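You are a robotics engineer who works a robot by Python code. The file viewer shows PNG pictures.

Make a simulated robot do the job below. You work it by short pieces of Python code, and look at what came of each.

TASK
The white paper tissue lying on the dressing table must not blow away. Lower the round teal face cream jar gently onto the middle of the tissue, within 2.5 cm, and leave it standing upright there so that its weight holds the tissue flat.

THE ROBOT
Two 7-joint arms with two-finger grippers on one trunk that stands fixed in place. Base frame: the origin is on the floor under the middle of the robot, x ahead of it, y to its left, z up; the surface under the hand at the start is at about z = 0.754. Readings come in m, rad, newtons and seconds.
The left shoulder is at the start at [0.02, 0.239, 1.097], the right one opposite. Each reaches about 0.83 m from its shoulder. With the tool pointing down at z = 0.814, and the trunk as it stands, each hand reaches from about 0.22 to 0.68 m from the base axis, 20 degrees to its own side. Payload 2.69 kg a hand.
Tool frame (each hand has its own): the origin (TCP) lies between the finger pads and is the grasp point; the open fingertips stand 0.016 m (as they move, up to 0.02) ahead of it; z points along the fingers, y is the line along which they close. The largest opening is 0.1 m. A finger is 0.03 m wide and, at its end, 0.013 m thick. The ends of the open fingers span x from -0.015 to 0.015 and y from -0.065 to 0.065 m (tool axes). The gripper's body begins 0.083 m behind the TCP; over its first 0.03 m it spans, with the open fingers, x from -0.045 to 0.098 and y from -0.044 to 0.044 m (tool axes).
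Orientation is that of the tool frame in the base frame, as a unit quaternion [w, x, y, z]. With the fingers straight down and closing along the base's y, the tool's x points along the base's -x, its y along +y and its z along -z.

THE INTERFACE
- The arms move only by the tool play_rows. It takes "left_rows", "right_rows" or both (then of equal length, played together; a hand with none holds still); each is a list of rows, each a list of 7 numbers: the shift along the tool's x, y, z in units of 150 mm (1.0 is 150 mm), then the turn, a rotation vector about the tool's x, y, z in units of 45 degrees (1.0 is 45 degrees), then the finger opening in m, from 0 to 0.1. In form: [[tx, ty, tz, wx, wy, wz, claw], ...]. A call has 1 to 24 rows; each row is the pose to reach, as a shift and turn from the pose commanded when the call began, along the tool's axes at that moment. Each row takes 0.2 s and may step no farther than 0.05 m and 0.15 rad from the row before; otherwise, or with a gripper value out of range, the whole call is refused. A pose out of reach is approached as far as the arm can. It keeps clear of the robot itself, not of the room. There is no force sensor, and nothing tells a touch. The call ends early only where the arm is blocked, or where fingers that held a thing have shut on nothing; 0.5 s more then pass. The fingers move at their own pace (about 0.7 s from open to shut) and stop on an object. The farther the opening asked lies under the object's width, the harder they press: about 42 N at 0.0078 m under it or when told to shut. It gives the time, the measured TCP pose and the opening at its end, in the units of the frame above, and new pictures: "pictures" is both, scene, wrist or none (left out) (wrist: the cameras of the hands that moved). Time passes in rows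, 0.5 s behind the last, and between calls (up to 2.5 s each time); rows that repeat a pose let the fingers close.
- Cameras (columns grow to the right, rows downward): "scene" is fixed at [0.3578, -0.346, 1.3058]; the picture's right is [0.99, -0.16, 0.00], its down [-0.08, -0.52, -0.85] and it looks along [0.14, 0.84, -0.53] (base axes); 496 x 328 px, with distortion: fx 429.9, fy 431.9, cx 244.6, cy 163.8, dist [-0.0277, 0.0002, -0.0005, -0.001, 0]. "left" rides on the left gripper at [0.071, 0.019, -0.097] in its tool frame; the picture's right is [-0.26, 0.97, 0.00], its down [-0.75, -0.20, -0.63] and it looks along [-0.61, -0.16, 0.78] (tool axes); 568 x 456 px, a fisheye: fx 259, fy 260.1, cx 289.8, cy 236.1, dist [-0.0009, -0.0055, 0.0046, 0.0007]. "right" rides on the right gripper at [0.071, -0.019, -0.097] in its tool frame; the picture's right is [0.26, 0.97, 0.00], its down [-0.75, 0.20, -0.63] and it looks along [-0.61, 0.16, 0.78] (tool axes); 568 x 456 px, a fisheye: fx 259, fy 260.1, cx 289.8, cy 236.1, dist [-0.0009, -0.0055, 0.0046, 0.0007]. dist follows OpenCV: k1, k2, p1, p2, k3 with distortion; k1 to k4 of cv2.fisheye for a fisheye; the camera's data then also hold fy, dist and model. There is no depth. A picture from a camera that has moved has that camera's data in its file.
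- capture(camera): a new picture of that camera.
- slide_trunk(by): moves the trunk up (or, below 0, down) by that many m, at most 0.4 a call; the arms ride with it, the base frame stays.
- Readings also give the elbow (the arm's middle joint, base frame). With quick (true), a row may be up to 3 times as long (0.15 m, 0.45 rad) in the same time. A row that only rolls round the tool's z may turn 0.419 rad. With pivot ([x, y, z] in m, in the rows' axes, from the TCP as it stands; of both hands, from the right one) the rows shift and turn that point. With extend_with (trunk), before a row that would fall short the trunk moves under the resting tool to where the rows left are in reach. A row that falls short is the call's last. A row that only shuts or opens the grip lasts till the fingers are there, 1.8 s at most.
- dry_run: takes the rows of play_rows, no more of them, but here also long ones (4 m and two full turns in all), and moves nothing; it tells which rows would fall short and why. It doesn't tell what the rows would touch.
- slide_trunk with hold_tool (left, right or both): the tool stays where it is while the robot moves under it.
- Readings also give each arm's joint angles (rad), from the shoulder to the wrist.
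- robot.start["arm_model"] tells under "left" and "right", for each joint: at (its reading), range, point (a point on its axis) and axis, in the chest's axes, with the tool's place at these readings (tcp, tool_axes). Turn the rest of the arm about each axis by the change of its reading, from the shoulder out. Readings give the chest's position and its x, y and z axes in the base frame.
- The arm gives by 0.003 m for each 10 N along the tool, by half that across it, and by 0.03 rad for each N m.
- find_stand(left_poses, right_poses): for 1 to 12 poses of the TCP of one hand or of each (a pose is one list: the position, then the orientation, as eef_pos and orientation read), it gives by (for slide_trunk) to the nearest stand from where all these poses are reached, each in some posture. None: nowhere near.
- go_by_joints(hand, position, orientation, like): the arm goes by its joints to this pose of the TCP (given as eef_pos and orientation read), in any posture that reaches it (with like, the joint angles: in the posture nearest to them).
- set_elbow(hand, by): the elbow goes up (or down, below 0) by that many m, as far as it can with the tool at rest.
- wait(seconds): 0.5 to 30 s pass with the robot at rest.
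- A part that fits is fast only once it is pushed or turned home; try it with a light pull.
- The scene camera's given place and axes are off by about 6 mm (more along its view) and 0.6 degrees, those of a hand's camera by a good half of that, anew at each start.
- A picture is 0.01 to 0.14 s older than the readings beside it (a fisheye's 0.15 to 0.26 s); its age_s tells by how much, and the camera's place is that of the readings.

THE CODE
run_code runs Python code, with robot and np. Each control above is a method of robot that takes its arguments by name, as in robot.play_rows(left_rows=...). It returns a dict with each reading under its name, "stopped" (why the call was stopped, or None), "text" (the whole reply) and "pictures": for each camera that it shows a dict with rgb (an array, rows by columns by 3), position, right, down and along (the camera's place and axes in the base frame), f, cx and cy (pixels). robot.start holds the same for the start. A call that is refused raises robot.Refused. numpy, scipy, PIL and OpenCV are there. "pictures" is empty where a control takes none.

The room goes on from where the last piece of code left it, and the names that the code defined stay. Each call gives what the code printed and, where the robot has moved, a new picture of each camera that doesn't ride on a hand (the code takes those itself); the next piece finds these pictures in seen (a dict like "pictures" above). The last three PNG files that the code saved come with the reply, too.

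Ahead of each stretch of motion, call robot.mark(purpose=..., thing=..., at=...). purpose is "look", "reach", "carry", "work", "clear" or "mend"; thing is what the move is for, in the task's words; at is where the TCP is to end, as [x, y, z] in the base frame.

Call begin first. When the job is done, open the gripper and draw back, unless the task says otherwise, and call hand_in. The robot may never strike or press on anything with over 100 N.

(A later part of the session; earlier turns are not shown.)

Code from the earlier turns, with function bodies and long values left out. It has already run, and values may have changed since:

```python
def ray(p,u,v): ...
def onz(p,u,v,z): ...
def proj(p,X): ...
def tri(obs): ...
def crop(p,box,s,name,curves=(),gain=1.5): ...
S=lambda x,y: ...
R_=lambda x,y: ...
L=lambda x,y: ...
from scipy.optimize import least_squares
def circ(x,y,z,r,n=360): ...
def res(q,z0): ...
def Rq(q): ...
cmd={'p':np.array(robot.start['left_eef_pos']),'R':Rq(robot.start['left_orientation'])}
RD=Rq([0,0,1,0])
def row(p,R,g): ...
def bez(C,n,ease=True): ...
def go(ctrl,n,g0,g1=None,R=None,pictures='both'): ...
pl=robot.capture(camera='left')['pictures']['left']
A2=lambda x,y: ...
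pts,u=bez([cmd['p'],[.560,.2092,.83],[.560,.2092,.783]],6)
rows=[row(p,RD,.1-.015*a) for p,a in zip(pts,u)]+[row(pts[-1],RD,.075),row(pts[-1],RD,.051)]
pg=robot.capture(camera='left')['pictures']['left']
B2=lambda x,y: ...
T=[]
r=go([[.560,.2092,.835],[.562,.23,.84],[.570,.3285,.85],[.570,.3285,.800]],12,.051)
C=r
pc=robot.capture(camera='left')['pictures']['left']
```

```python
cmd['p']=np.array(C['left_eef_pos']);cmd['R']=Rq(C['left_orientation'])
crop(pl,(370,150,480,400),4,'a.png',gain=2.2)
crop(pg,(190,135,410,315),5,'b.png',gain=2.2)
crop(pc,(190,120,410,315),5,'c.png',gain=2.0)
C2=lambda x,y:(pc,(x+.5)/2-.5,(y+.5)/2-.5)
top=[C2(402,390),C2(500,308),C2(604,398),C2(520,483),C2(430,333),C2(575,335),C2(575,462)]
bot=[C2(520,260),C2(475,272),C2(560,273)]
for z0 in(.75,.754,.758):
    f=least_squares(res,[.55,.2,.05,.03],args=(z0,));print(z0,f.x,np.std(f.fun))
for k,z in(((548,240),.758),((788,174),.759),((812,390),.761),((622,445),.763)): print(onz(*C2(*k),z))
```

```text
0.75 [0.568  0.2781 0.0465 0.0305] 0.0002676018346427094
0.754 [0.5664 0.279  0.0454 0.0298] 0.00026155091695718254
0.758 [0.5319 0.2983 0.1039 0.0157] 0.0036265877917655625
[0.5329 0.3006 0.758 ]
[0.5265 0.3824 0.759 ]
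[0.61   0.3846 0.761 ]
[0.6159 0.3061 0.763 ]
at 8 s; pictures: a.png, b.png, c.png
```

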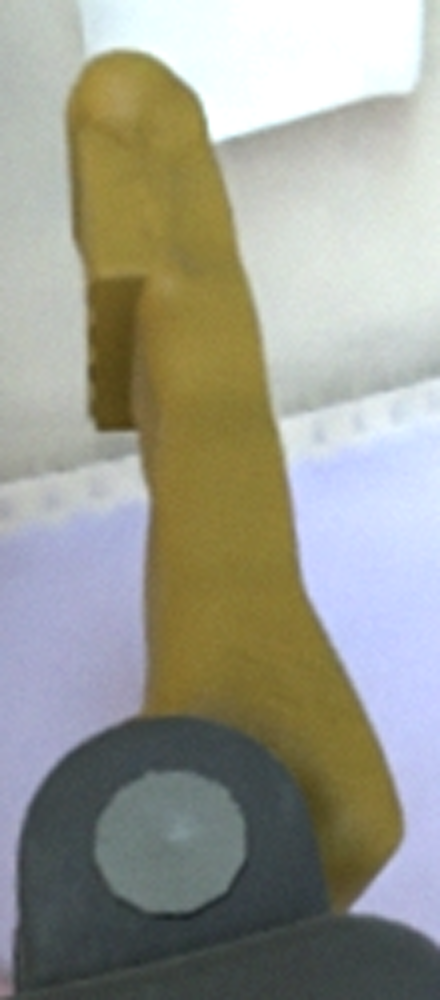

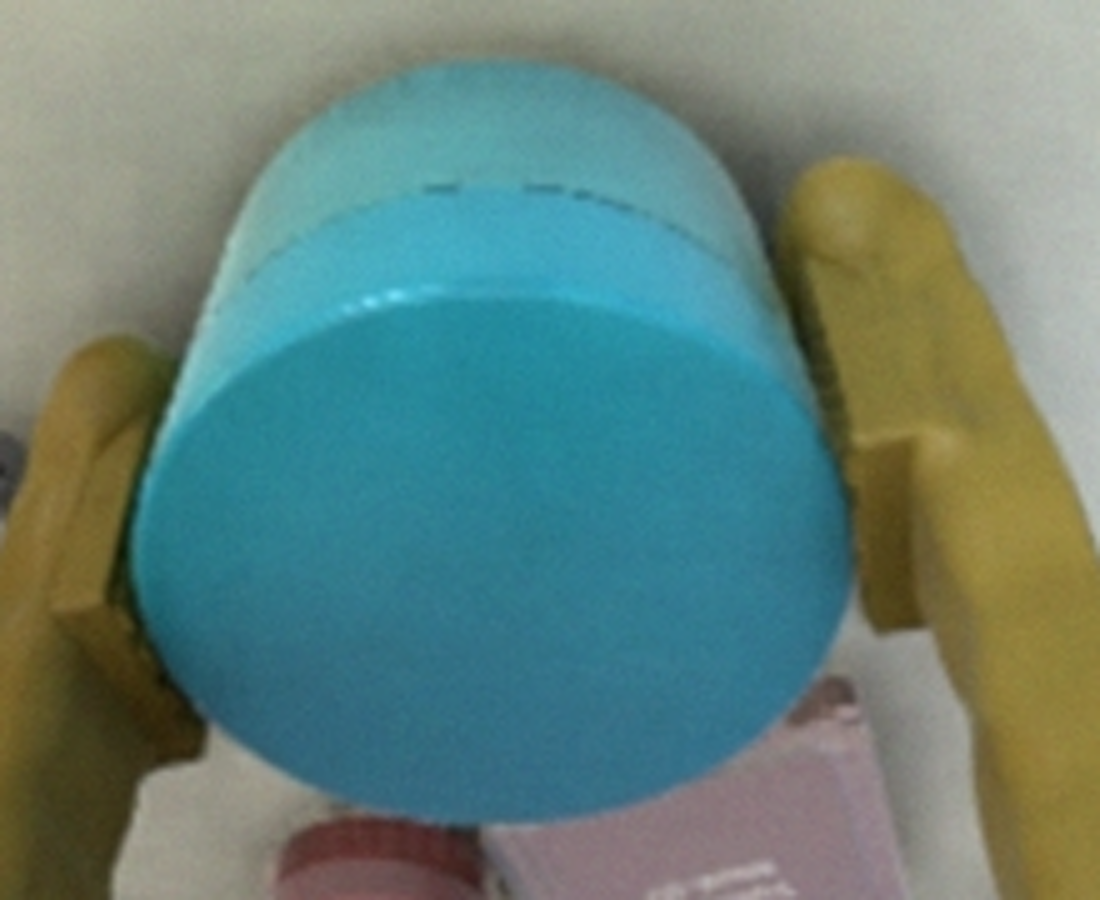

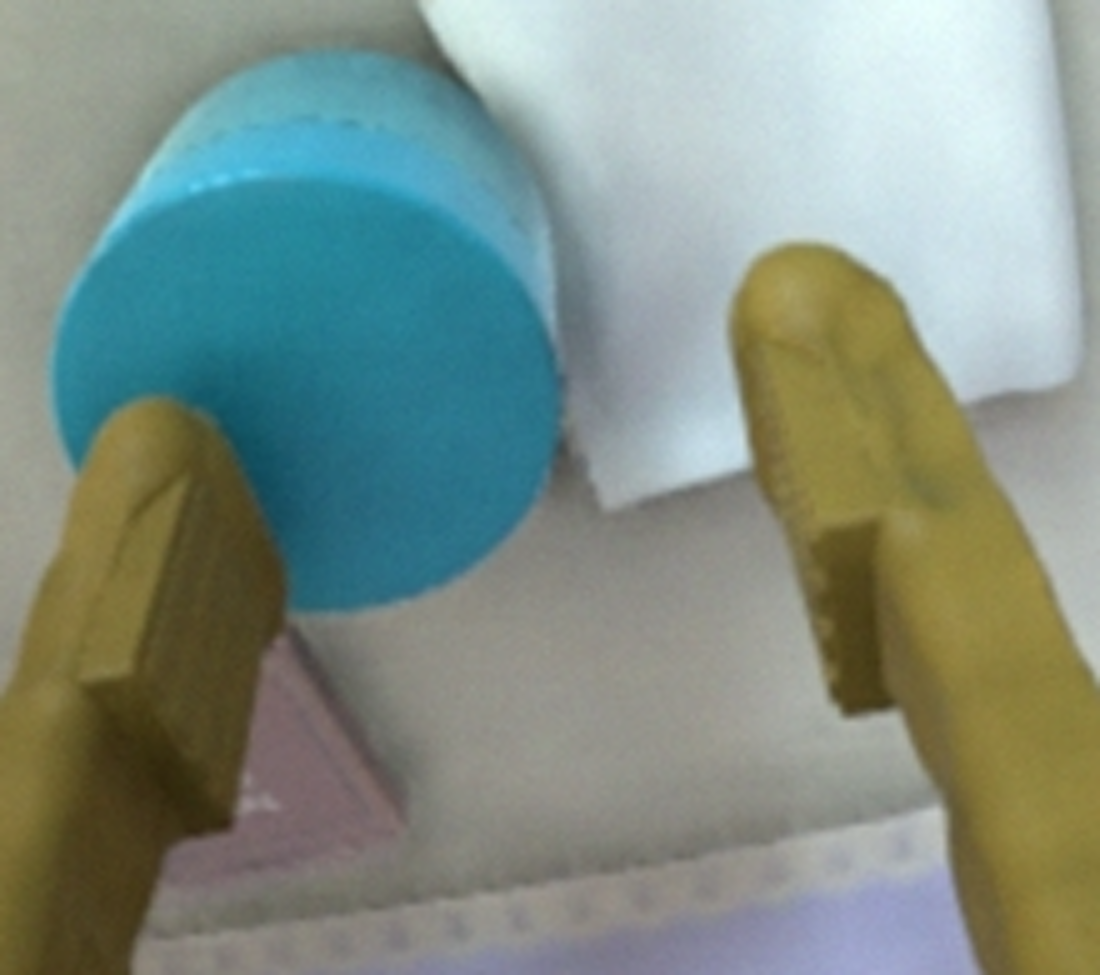

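```python
def toolcam(p,r,mirror=False):
    Rt=Rq(r['left_orientation']).inv();q=dict(p);m=np.array([1,-1 if mirror else 1,1])
    q['position']=Rt.apply(p['position']-np.array(r['left_eef_pos']))*m
    for k in('right','down','along'):q[k]=Rt.apply(p[k])*m
    return q
t1,t2=toolcam(pc,C),toolcam(pc,C,True)
cc=lambda x,y:(190+(x+.5)/5-.5,120+(y+.5)/5-.5)
bb=lambda x,y:(190+(x+.5)/5-.5,135+(y+.5)/5-.5)
h2=lambda x,y:((x+.5)/2-.5,(y+.5)/2-.5)
for n,a,b in[('51 rear front',cc(812,535),cc(132,675)),('51 rear back',cc(843,715),cc(232,828)),('51 tip front',cc(755,342),cc(190,475)),('51 tip end',cc(805,243),cc(160,398)),
  ('60 rear front',bb(853,447),bb(105,607)),('60 rear back',bb(878,632),bb(203,757)),('60 tip front',bb(803,258),bb(150,410)),
  ('100 rear front',h2(784,440),h2(350,530)),('100 rear back',h2(789,514),h2(411,584)),('pivot',h2(825,720),h2(338,764))]:
    X,e=tri([(t1,*a),(t2,*b)]);print(n,X,np.array(e))
```

```text
51 rear front [ 0.012   0.0267 -0.0229] [0. 0.]
51 rear back [-0.0098  0.0276 -0.0204] [0. 0.]
51 tip front [0.0122 0.0271 0.0049] [0.0001 0.0001]
51 tip end [0.0109 0.0357 0.0252] [0. 0.]
60 rear front [ 0.0111  0.0299 -0.0217] [0.0002 0.0002]
60 rear back [-0.01    0.0307 -0.0202] [0. 0.]
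60 tip front [0.0121 0.0315 0.0051] [0. 0.]
100 rear front [ 0.0194  0.0386 -0.033 ] [0.0001 0.0001]
100 rear back [-0.0087  0.0429 -0.0226] [0.0001 0.0001]
pivot [ 0.0116  0.0324 -0.0748] [0.0002 0.0002]
at 8 s; pictures: none, as the robot has not moved
```

```python
ps=robot.capture(camera='scene')['pictures']['scene']
pc2=robot.capture(camera='left')['pictures']['left']
def fitc(obs,z=None,rad=None):
    def f(q):
        zz=z if z is not None else q[2]; rr=rad if rad is not None else q[2]
        return [np.hypot(*(onz(p,u,v,zz)[:2]-q[:2]))-rr for p,u,v in obs]
    s=least_squares(f,[.56,.25,.03 if rad is None else .8]);return s.x,np.std(s.fun)
topc=[(pc,*cc(*k)) for k in[(53,380),(130,225),(290,177),(450,225),(560,400),(500,545),(345,610),(72,460)]]
topg=[(pg,*bb(*k)) for k in[(132,540),(220,375),(470,293),(720,350),(855,530),(760,725),(500,822),(250,750)]]
aa=lambda x,y:(pl,140+(x+.5)/3-.5,90+(y+.5)/3-.5)
topa=[aa(*k) for k in[(303,240),(345,145),(445,108),(550,145),(595,240),(555,328),(450,372),(345,332)]]
for n,t in(('before',topa),('gripped',topg),('now',topc)): print(n,fitc(t,z=.801),fitc(t,rad=.030))
crop(pc2,(170,70,420,270),4,'a.png',[circ(.566,.279,.801,.03,60),circ(.566,.279,.754,.03,60)],gain=1.5)
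crop(ps,(250,150,370,270),8,'b.png',[circ(.572,.279,.801,.03,60),circ(.572,.279,.754,.03,60)],gain=1.4)
```

```text
before (array([0.5603, 0.2091, 0.0302]), np.float64(0.00016871337215882483)) (array([0.4953, 0.2574, 0.9468]), np.float64(1.846195728270256e-12))
gripped (array([0.5602, 0.2075, 0.03  ]), np.float64(0.0004132733026975885)) (array([0.4893, 0.2577, 0.88  ]), np.float64(1.1833857747379429e-14))
now (array([0.5658, 0.2789, 0.0294]), np.float64(0.00019363113248620705)) (array([0.5672, 0.2781, 0.7986]), np.float64(0.00019736383098431948))
at 8 s; pictures: a.png, b.png
```

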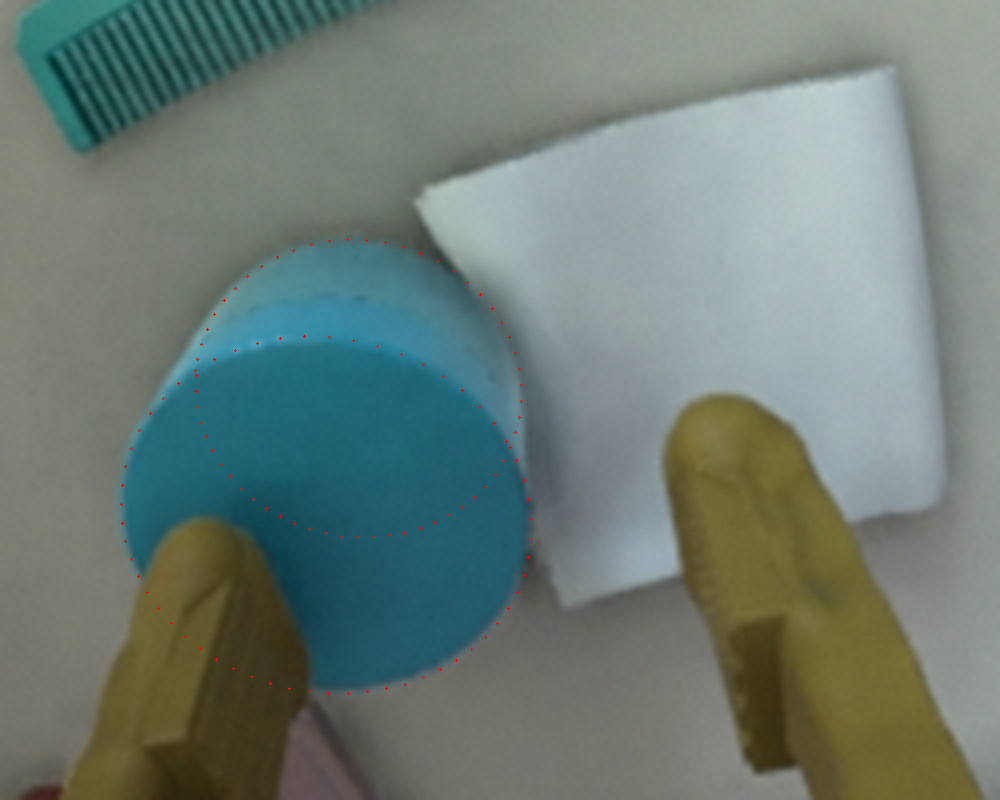

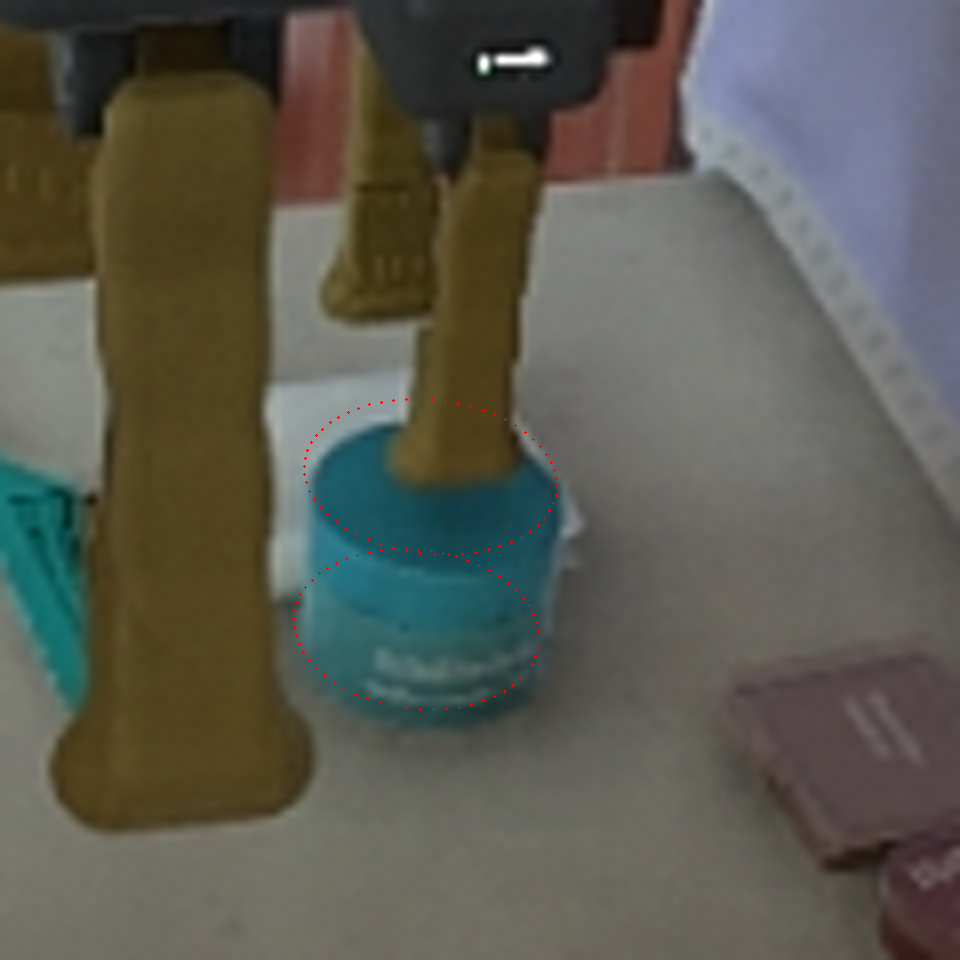

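```python
rr=robot.capture(camera='right');pr=rr['pictures']['right'];print(rr['text'])
print(pc['position'],pc2['position'],C['pictures']['left']['position'],pc2['along'],pg['along'],pl['along'])
S2=lambda x,y:(ps,250+(x+.5)/8-.5,150+(y+.5)/8-.5)
print('scene top before',fitc([S(277,432),S(400,352),S(546,450),S(420,532),S(320,503),S(500,512),S(320,370),S(490,378)],z=.80))
print('scene top now',fitc([S2(312,490),S2(345,440),S2(395,424),S2(540,457),S2(563,505),S2(520,560),S2(440,576),S2(350,550)],z=.80))
print('scene bot before',fitc([S(400,686),S(320,662),S(480,670),S(280,618)],z=.754))
print('scene bot now',fitc([S2(430,727),S2(350,705),S2(505,708),S2(310,660)],z=.754))
crop(pr,(340,180,460,280),8,'a.png')
```

```text
taken
[0.4972 0.3215 0.9269] [0.4972 0.3215 0.9269] [0.4972 0.3215 0.9269] [ 0.6068 -0.1653 -0.7775] [ 0.6063 -0.1639 -0.7782] [ 0.6082 -0.1637 -0.7767]
scene top before (array([0.5654, 0.207 , 0.0295]), np.float64(0.0004360886505770003))
scene top now (array([0.5719, 0.2717, 0.0296]), np.float64(0.0005084378513935896))
scene bot before (array([0.5656, 0.2054, 0.0277]), np.float64(0.00011106474080164051))
scene bot now (array([0.5707, 0.2702, 0.0275]), np.float64(2.3107569231318197e-05))
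at 8 s; pictures: a.png
```

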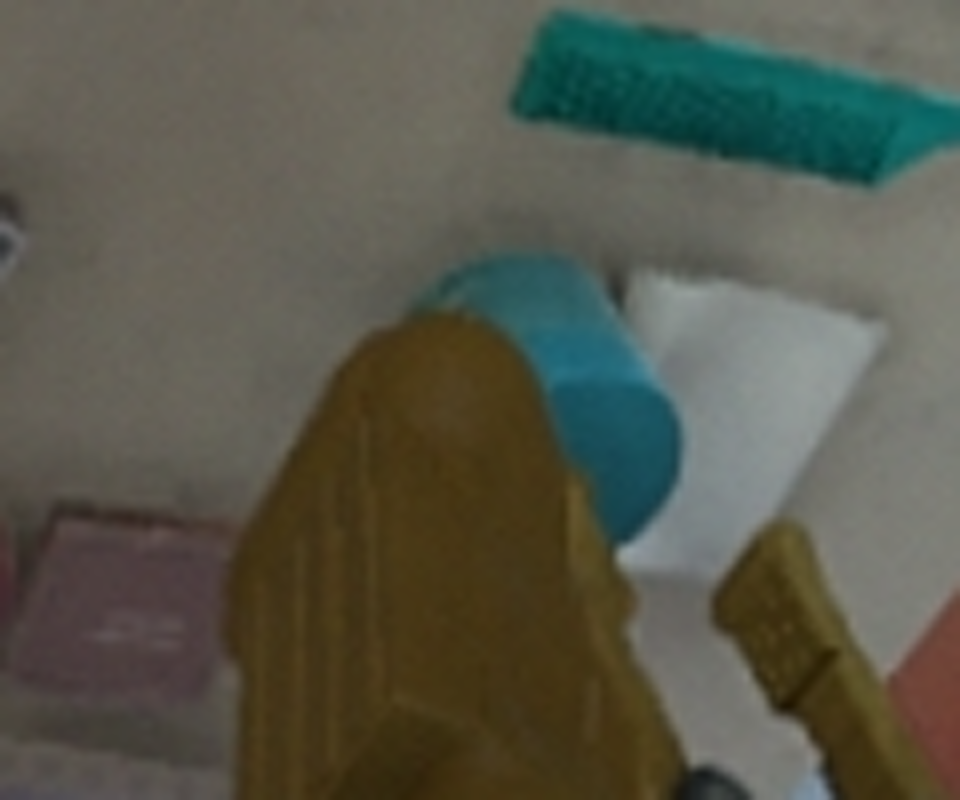

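```python
pc3=robot.capture(camera='left')['pictures']['left']
print(pc3['position'],pc3['age_s'],np.abs(pc3['rgb'].astype(int)-pc['rgb']).mean())
print('comb now',onz(*C2(383,216),.759),'before',onz(*A2(636,138),.759),onz(*B2(672,171),.759))
print('comb2 now',onz(*C2(671,88),.759),'before',onz(*A2(893,76),.759))
print('palette now',onz(*C2(289,531),.765),'before',onz(*A2(453,474),.765))
R2=lambda x,y:(pr,340+(x+.5)/8-.5,180+(y+.5)/8-.5)
for a,b in(((597,247),(633,270)),((864,313),(886,326)),((510,110),(510,114)),((875,184),(875,187))): print(onz(*R_(*a),.759),onz(*R2(*b),.759))
```

```text
[0.4972 0.3215 0.9269] 0.204 1.9375205913845648
comb now [0.5068 0.2511 0.759 ] before [0.5056 0.2437 0.759 ] [0.5052 0.2445 0.759 ]
comb2 now [0.4932 0.3502 0.759 ] before [0.4916 0.3457 0.759 ]
palette now [0.6222 0.135  0.765 ] before [0.6226 0.1321 0.765 ]
[0.5335 0.2825 0.759 ] [0.5341 0.294  0.759 ]
[0.5273 0.3682 0.759 ] [0.5264 0.3761 0.759 ]
[0.5083 0.2426 0.759 ] [0.507  0.2419 0.759 ]
[0.4943 0.3475 0.759 ] [0.4928 0.3466 0.759 ]
at 8 s; pictures: none, as the robot has not moved
```

```python
robot.mark(purpose='mend',thing='round teal face cream jar',at=[.566,.276,.783])
pts=[[.567,.296,.832],[.5665,.285,.832],[.566,.278,.829],[.566,.276,.820],[.566,.276,.806],[.566,.276,.795],[.566,.276,.791]]
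r=robot.play_rows(left_rows=[row(p,RD,.088) for p in pts],pictures='both');cmd['p']=np.array(pts[-1]);cmd['R']=RD
print(r['text']);D=r
pd=robot.capture(camera='left')['pictures']['left']
crop(pd,(0,0,568,456),2,'a.png',[circ(.566,.274,.801,.03,60)],gain=1.3)
crop(r['pictures']['scene'],(250,150,370,270),8,'b.png',gain=1.4)
crop(robot.capture(camera='right')['pictures']['right'],(340,180,460,280),8,'c.png')
```

```text
time: 10.3
left_eef_pos: [0.5651, 0.2765, 0.7917]
left_orientation: [-0.002, 0.001, 1.0, -0.001]
left_grip_width: 0.0876
left_joint angles: [1.995, 0.023, -0.093, 1.248, 0.119, -0.738, -0.147]
left_elbow: [0.3259, 0.2509, 1.203]
right_eef_pos: [0.4306, 0.0181, 1.0313]
right_orientation: [0.0, 0.0, 1.0, -0.001]
right_grip_width: 0.1
right_joint angles: [2.613, -0.182, 0.637, 1.531, -0.213, -1.079, 0.738]
right_elbow: [0.196, -0.1614, 1.3553]
left joints allow a turn about the tool's z of: [3.491, -3.491]
trunk travel left (down, up): [-0.324, 0.366]
chest position: [0.0194, -0.0002, 1.0966]
chest axes: [[0.9998, 0.0, -0.0174], [0.0, 1.0, -0.0001], [0.0174, 0.0001, 0.9998]]
at 10 s; pictures: scene, a.png, b.png, c.png
```

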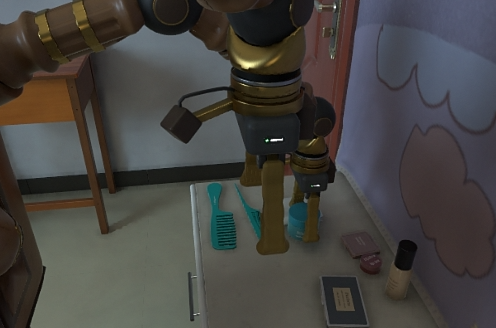

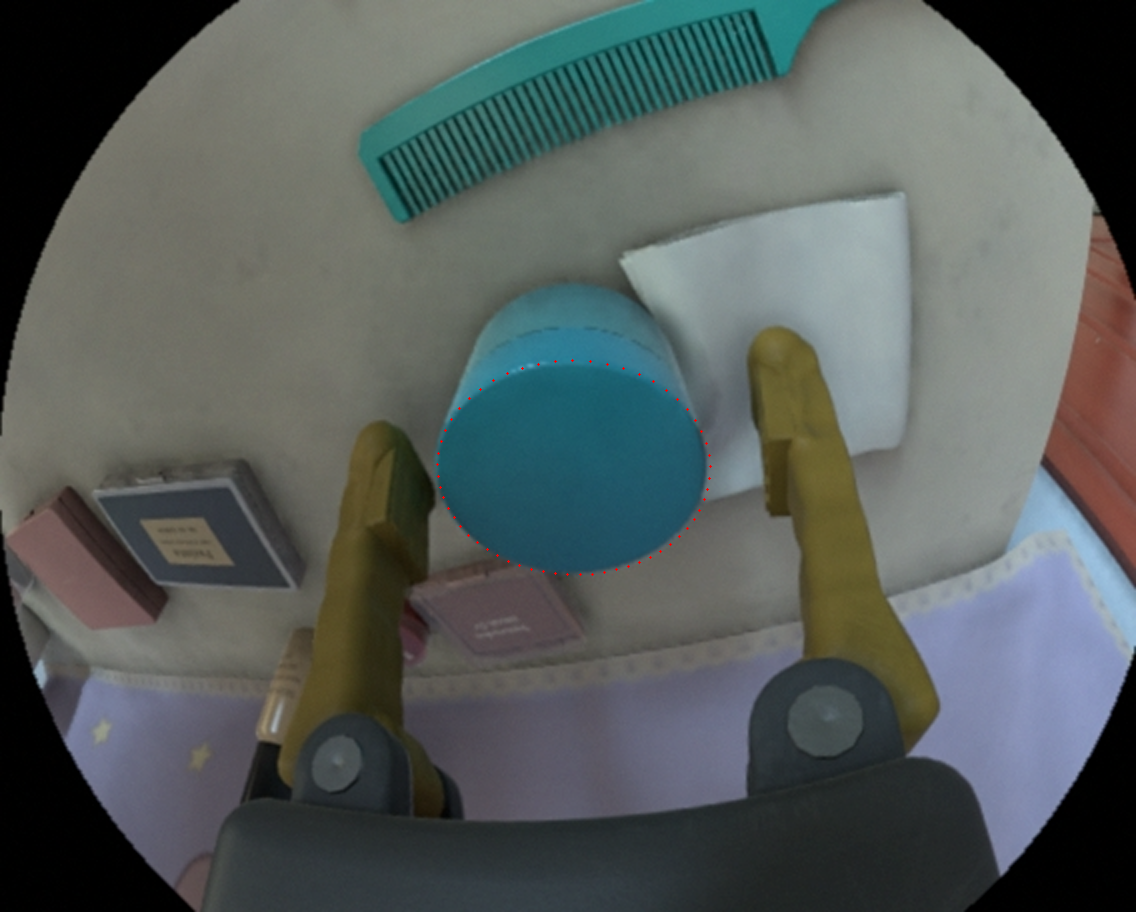

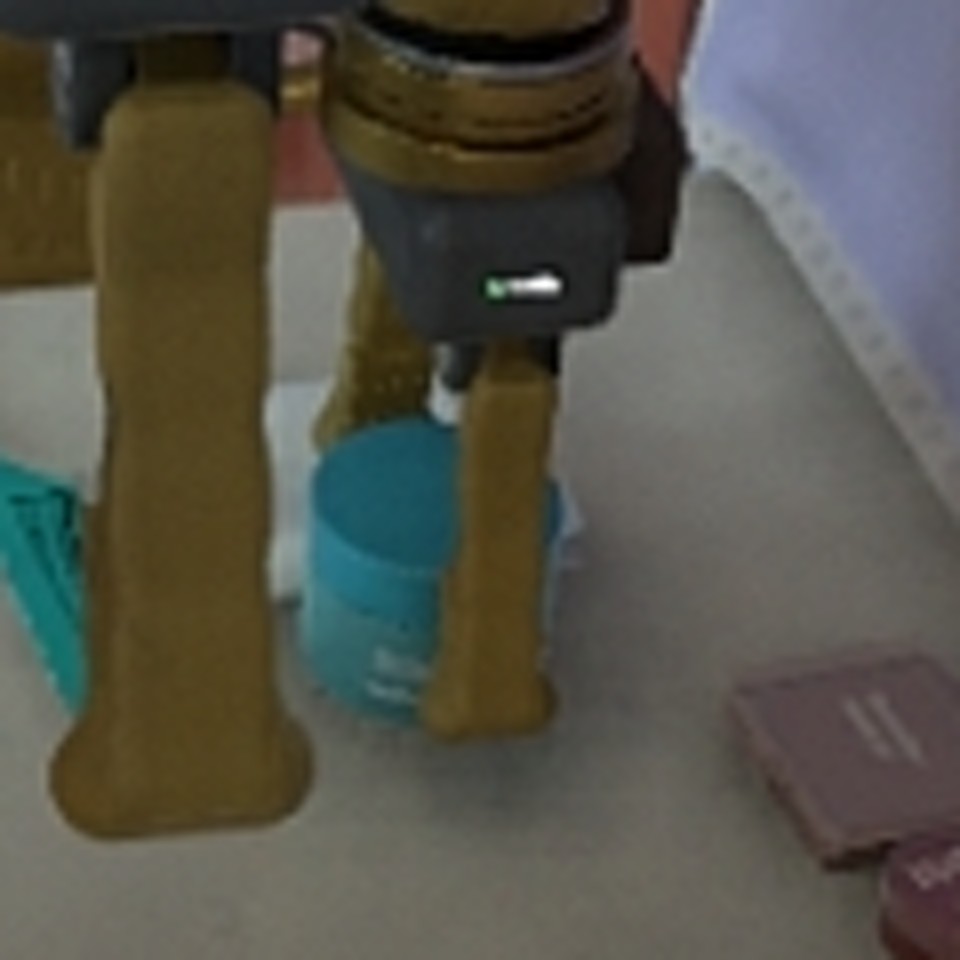

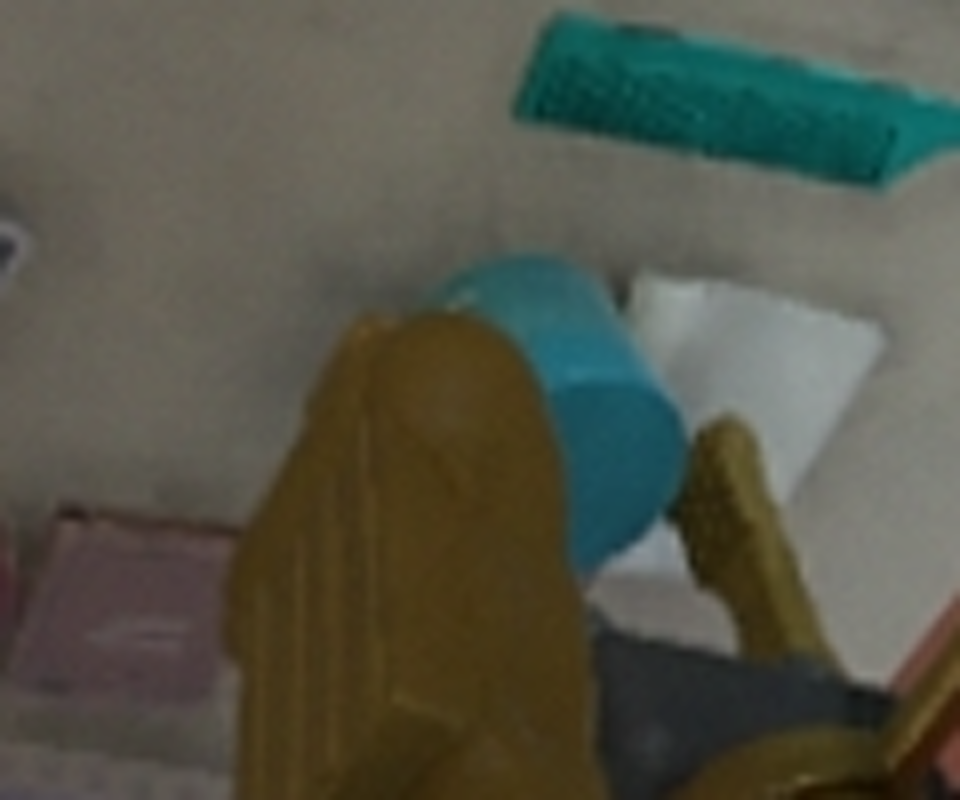

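```python
pr3=robot.capture(camera='right')['pictures']['right']
R3=lambda x,y:(pr3,340+(x+.5)/8-.5,180+(y+.5)/8-.5)
D2=lambda x,y:(pd,(x+.5)/2-.5,(y+.5)/2-.5)
for o in([D2(620,260),R3(637,272)],[D2(905,193),R3(886,330)],[D2(403,222),R3(514,118)],[D2(785,75),R3(880,190)]):
    X,e=tri(o);print(X,np.array(e),onz(*o[0],.759))
print(onz(*D2(902,446),.761))
crop(pd,(290,80,470,270),5,'a.png',gain=1.6)
```

```text
[0.534  0.2944 0.7587] [0.0013 0.0013] [0.5325 0.2947 0.759 ]
[0.526  0.3725 0.7626] [0.0011 0.0011] [0.5259 0.3754 0.759 ]
[0.5081 0.2439 0.7567] [0.0014 0.0014] [0.5066 0.2453 0.759 ]
[0.4928 0.3431 0.7632] [0.0002 0.0002] [0.4928 0.3446 0.759 ]
[0.611  0.3777 0.761 ]
at 10 s; pictures: a.png
```

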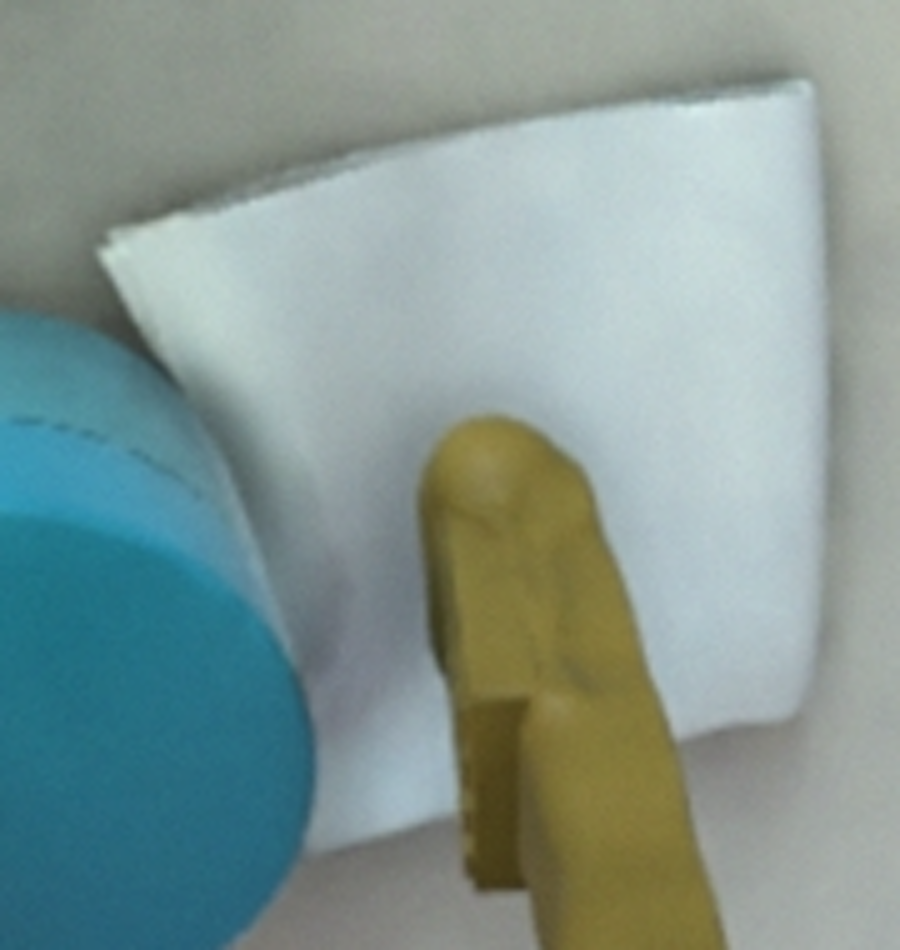

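```python
robot.mark(purpose='mend',thing='round teal face cream jar',at=[.566,.274,.806])
seq=[([.566,.2745,.787],.074),([.566,.274,.7835],.068),([.566,.274,.7835],0.),([.566,.274,.7835],0.)]+[([.566,.274,z],0.) for z in(.787,.795,.803,.806)]
r=robot.play_rows(left_rows=[row(p,RD,g) for p,g in seq],pictures='both');cmd['p']=np.array(seq[-1][0])
print(r['text']);E=r
pe=robot.capture(camera='left')['pictures']['left']
crop(pe,(0,0,568,456),2,'a.png',gain=1.3)
crop(r['pictures']['scene'],(250,150,370,270),8,'b.png',gain=1.4)
```

```text
time: 12.9
left_eef_pos: [0.565, 0.2735, 0.8054]
left_orientation: [-0.002, 0.001, 1.0, 0.001]
left_grip_width: 0.0602
left_joint angles: [2.032, 0.012, -0.094, 1.269, 0.113, -0.754, -0.138]
left_elbow: [0.3214, 0.2458, 1.2129]
right_eef_pos: [0.4306, 0.0182, 1.0313]
right_orientation: [-0.001, 0.0, 1.0, -0.001]
right_grip_width: 0.1
right_joint angles: [2.613, -0.182, 0.637, 1.531, -0.213, -1.079, 0.737]
right_elbow: [0.196, -0.1614, 1.3553]
left joints allow a turn about the tool's z of: [3.491, -3.491]
trunk travel left (down, up): [-0.324, 0.366]
chest position: [0.0194, -0.0002, 1.0966]
chest axes: [[0.9998, 0.0, -0.0174], [0.0, 1.0, -0.0001], [0.0174, 0.0001, 0.9998]]
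at 13 s; pictures: scene, a.png, b.png
```

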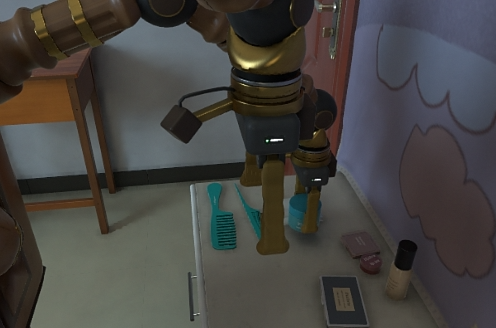

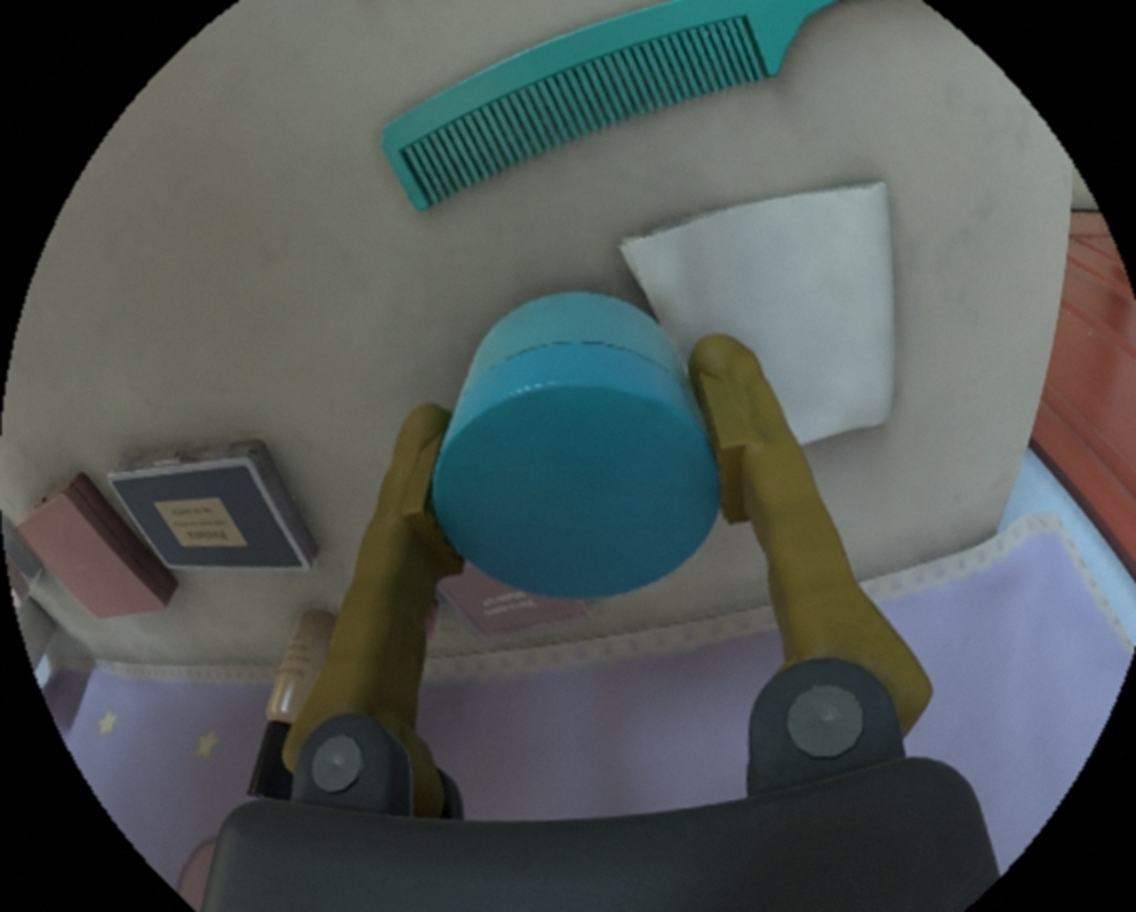

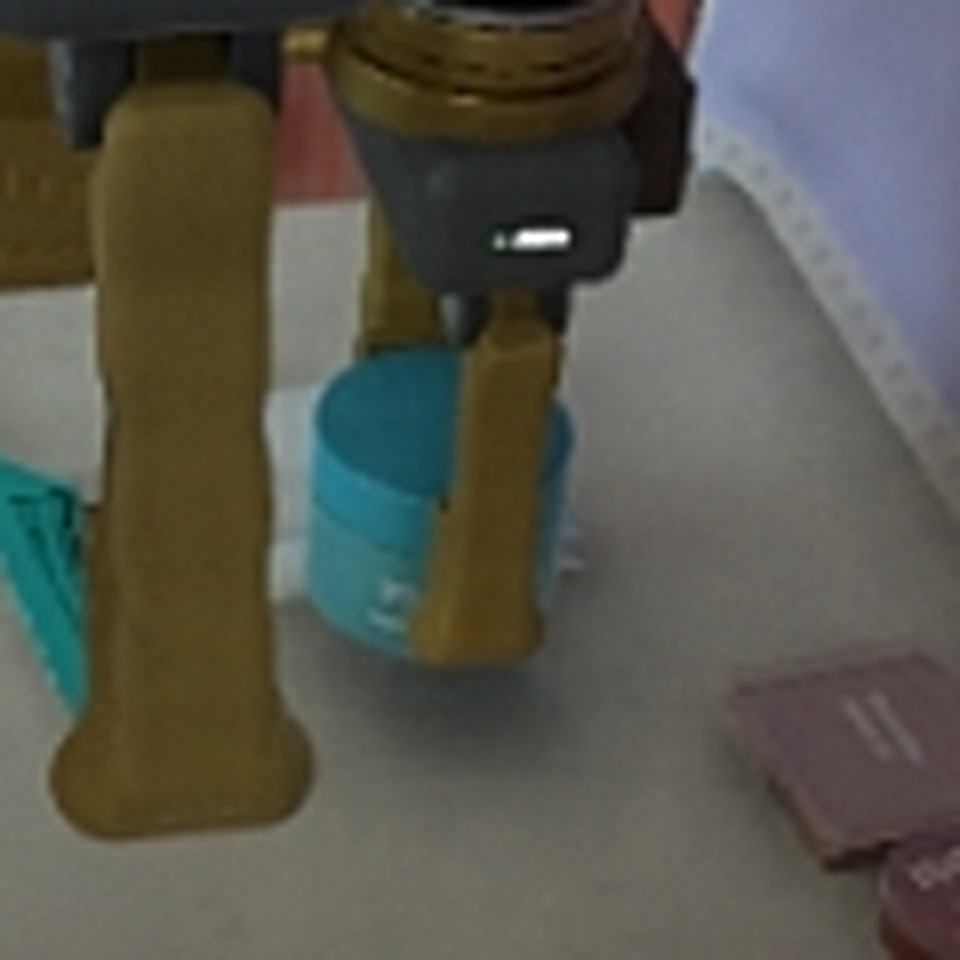

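```python
E2=lambda x,y:(pe,(x+.5)/2-.5,(y+.5)/2-.5)
a,b,c=onz(*E2(620,245),.759),onz(*E2(885,183),.760),onz(*E2(887,423),.761)
mid=(a+c)/2;print(a,b,c,mid)
assert np.hypot(mid[0]-.571,mid[1]-.336)<.008
tx,ty=mid[0],mid[1]
robot.mark(purpose='carry',thing='round teal face cream jar',at=[tx,ty,.785])
r=go([[.567,.29,.811],[tx,ty,.816],[tx,ty,.797]],8,0.)
F=r
pf=robot.capture(camera='left')['pictures']['left']
crop(pf,(0,0,568,456),2,'a.png',[np.array([a,b,c])],gain=1.3)
crop(r['pictures']['scene'],(250,150,370,270),8,'b.png',gain=1.4)
crop(robot.capture(camera='right')['pictures']['right'],(360,180,480,280),8,'c.png')
```

```text
[0.5304 0.2946 0.759 ] [0.5238 0.3769 0.76  ] [0.6108 0.3788 0.761 ] [0.5706 0.3367 0.76  ]
time: 15.0
left_eef_pos: [0.5697, 0.3356, 0.7974]
left_orientation: [-0.002, 0.002, 1.0, 0.001]
left_grip_width: 0.0602
left_joint angles: [1.983, 0.134, -0.12, 1.18, 0.082, -0.789, -0.232]
left_elbow: [0.3246, 0.2859, 1.1977]
right_eef_pos: [0.4307, 0.0182, 1.0313]
right_orientation: [-0.001, 0.0, 1.0, -0.001]
right_grip_width: 0.1
right_joint angles: [2.613, -0.182, 0.637, 1.531, -0.213, -1.079, 0.738]
right_elbow: [0.196, -0.1614, 1.3553]
left joints allow a turn about the tool's z of: [3.316, -3.665]
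trunk travel left (down, up): [-0.324, 0.366]
chest position: [0.0195, -0.0002, 1.0966]
chest axes: [[0.9998, 0.0, -0.0175], [0.0, 1.0, -0.0001], [0.0175, 0.0001, 0.9998]]
at 15 s; pictures: scene, a.png, b.png, c.png
```

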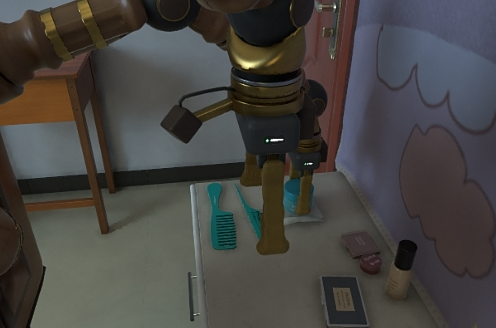

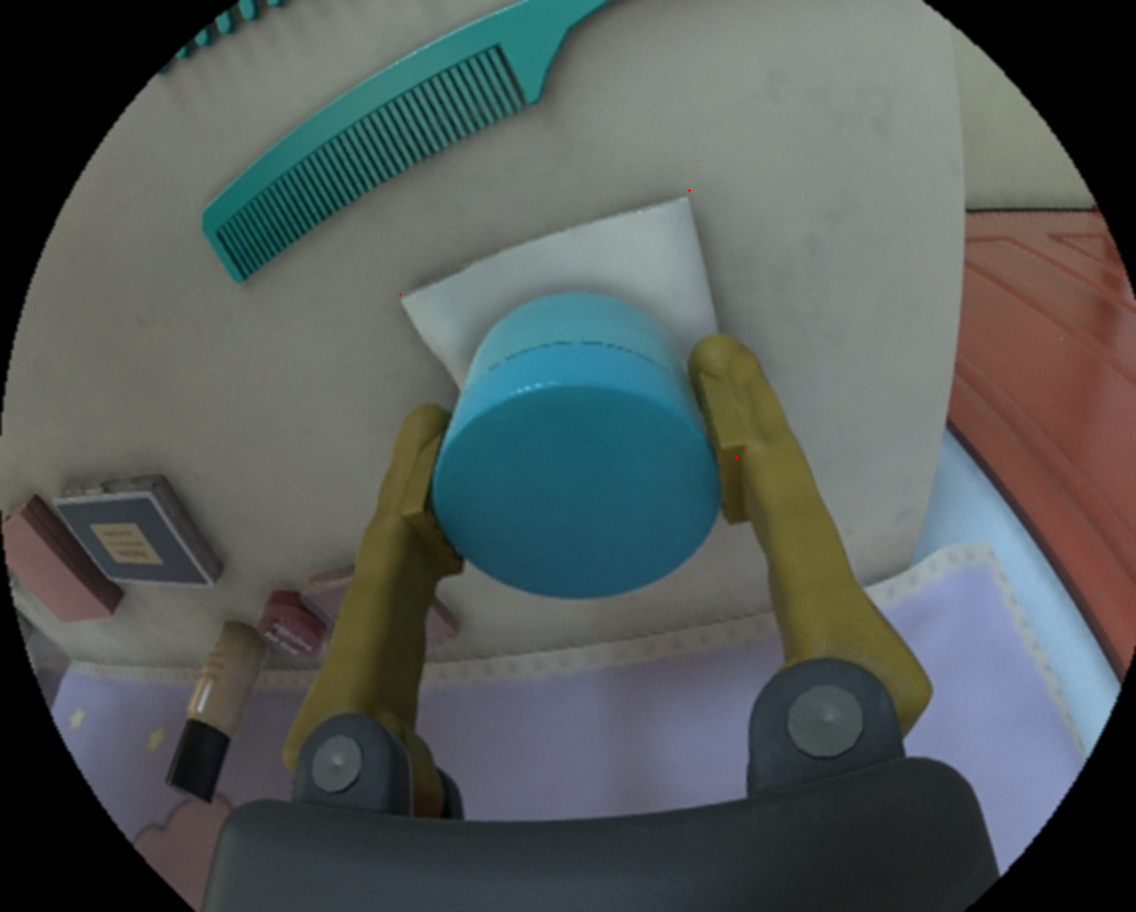

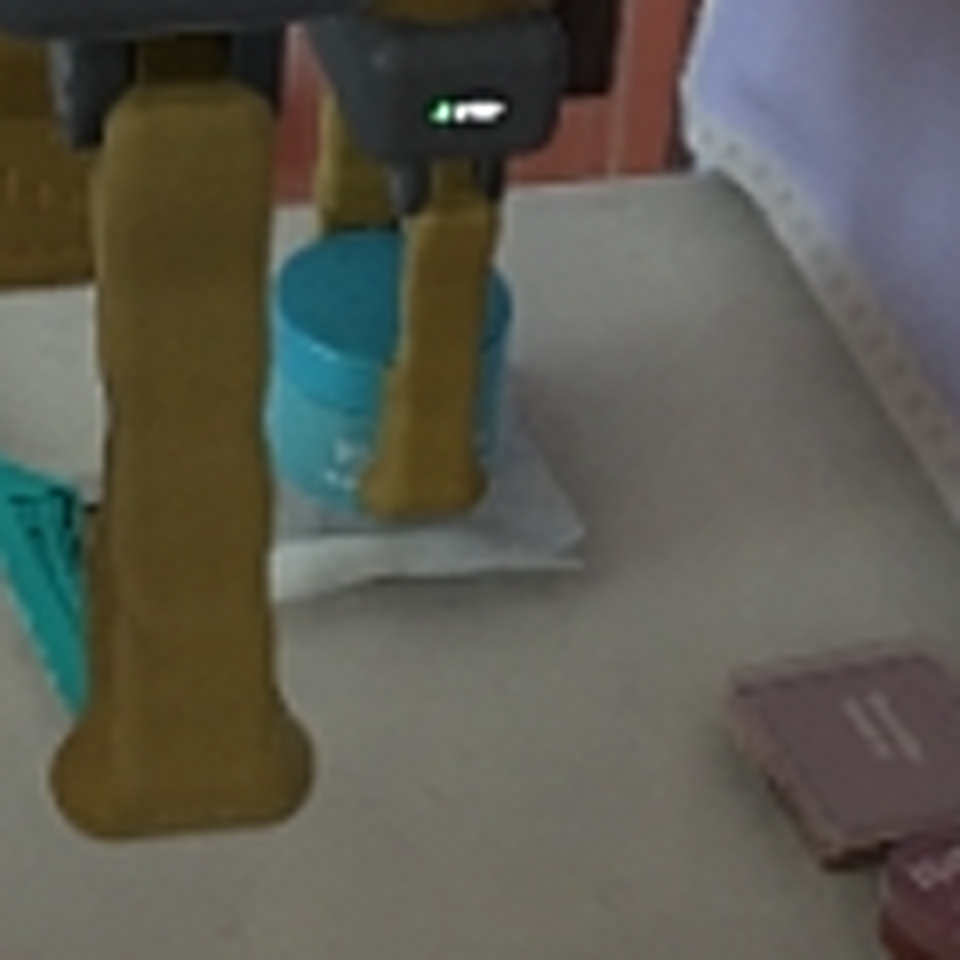

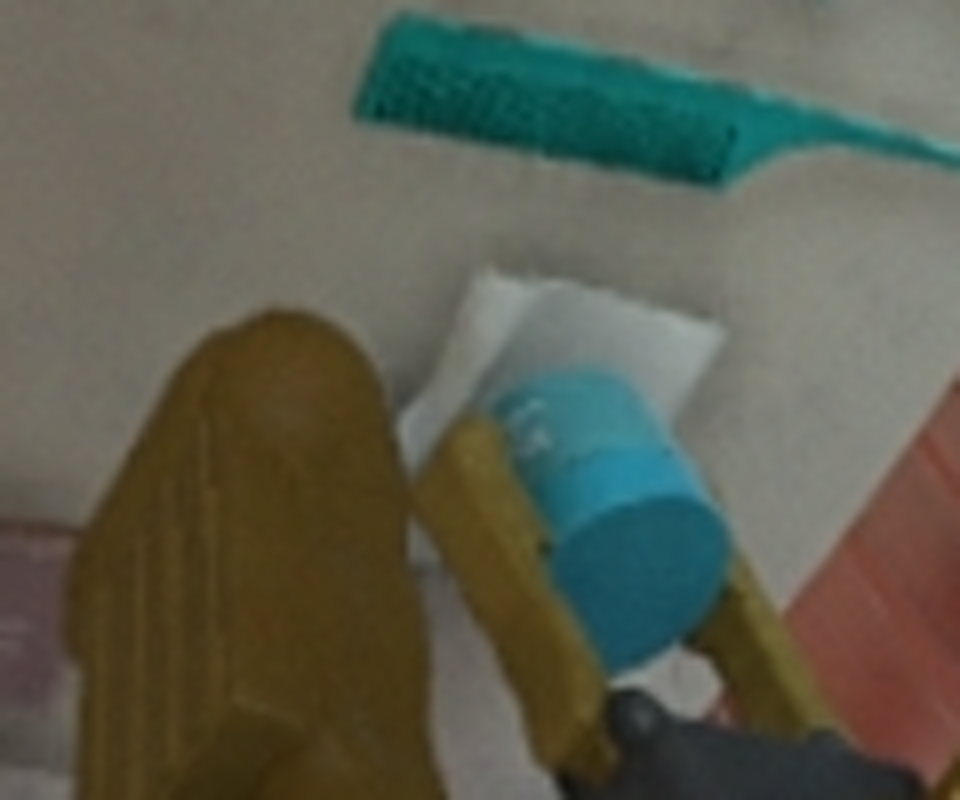

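```python
robot.mark(purpose='carry',thing='round teal face cream jar',at=[tx,ty,.7845])
r=go([[tx,ty,.7845]],6,0.)
H=r
ph=robot.capture(camera='left')['pictures']['left']
crop(ph,(0,0,568,456),2,'a.png',[np.array([a,b,c])],gain=1.3)
crop(r['pictures']['scene'],(250,150,370,270),8,'b.png',gain=1.4)
crop(robot.capture(camera='right')['pictures']['right'],(360,180,480,280),8,'c.png')
```

```text
time: 16.4
left_eef_pos: [0.5703, 0.3375, 0.7847]
left_orientation: [-0.002, 0.001, 1.0, 0.001]
left_grip_width: 0.0602
left_joint angles: [1.955, 0.138, -0.117, 1.168, 0.084, -0.773, -0.232]
left_elbow: [0.3263, 0.2872, 1.1886]
right_eef_pos: [0.4306, 0.0182, 1.0312]
right_orientation: [-0.001, 0.0, 1.0, -0.001]
right_grip_width: 0.1
right_joint angles: [2.613, -0.182, 0.637, 1.531, -0.213, -1.079, 0.738]
right_elbow: [0.196, -0.1614, 1.3553]
left joints allow a turn about the tool's z of: [3.316, -3.665]
trunk travel left (down, up): [-0.324, 0.366]
chest position: [0.0194, -0.0002, 1.0966]
chest axes: [[0.9998, 0.0, -0.0175], [0.0, 1.0, -0.0001], [0.0175, 0.0001, 0.9998]]
at 16 s; pictures: scene, a.png, b.png, c.png
```

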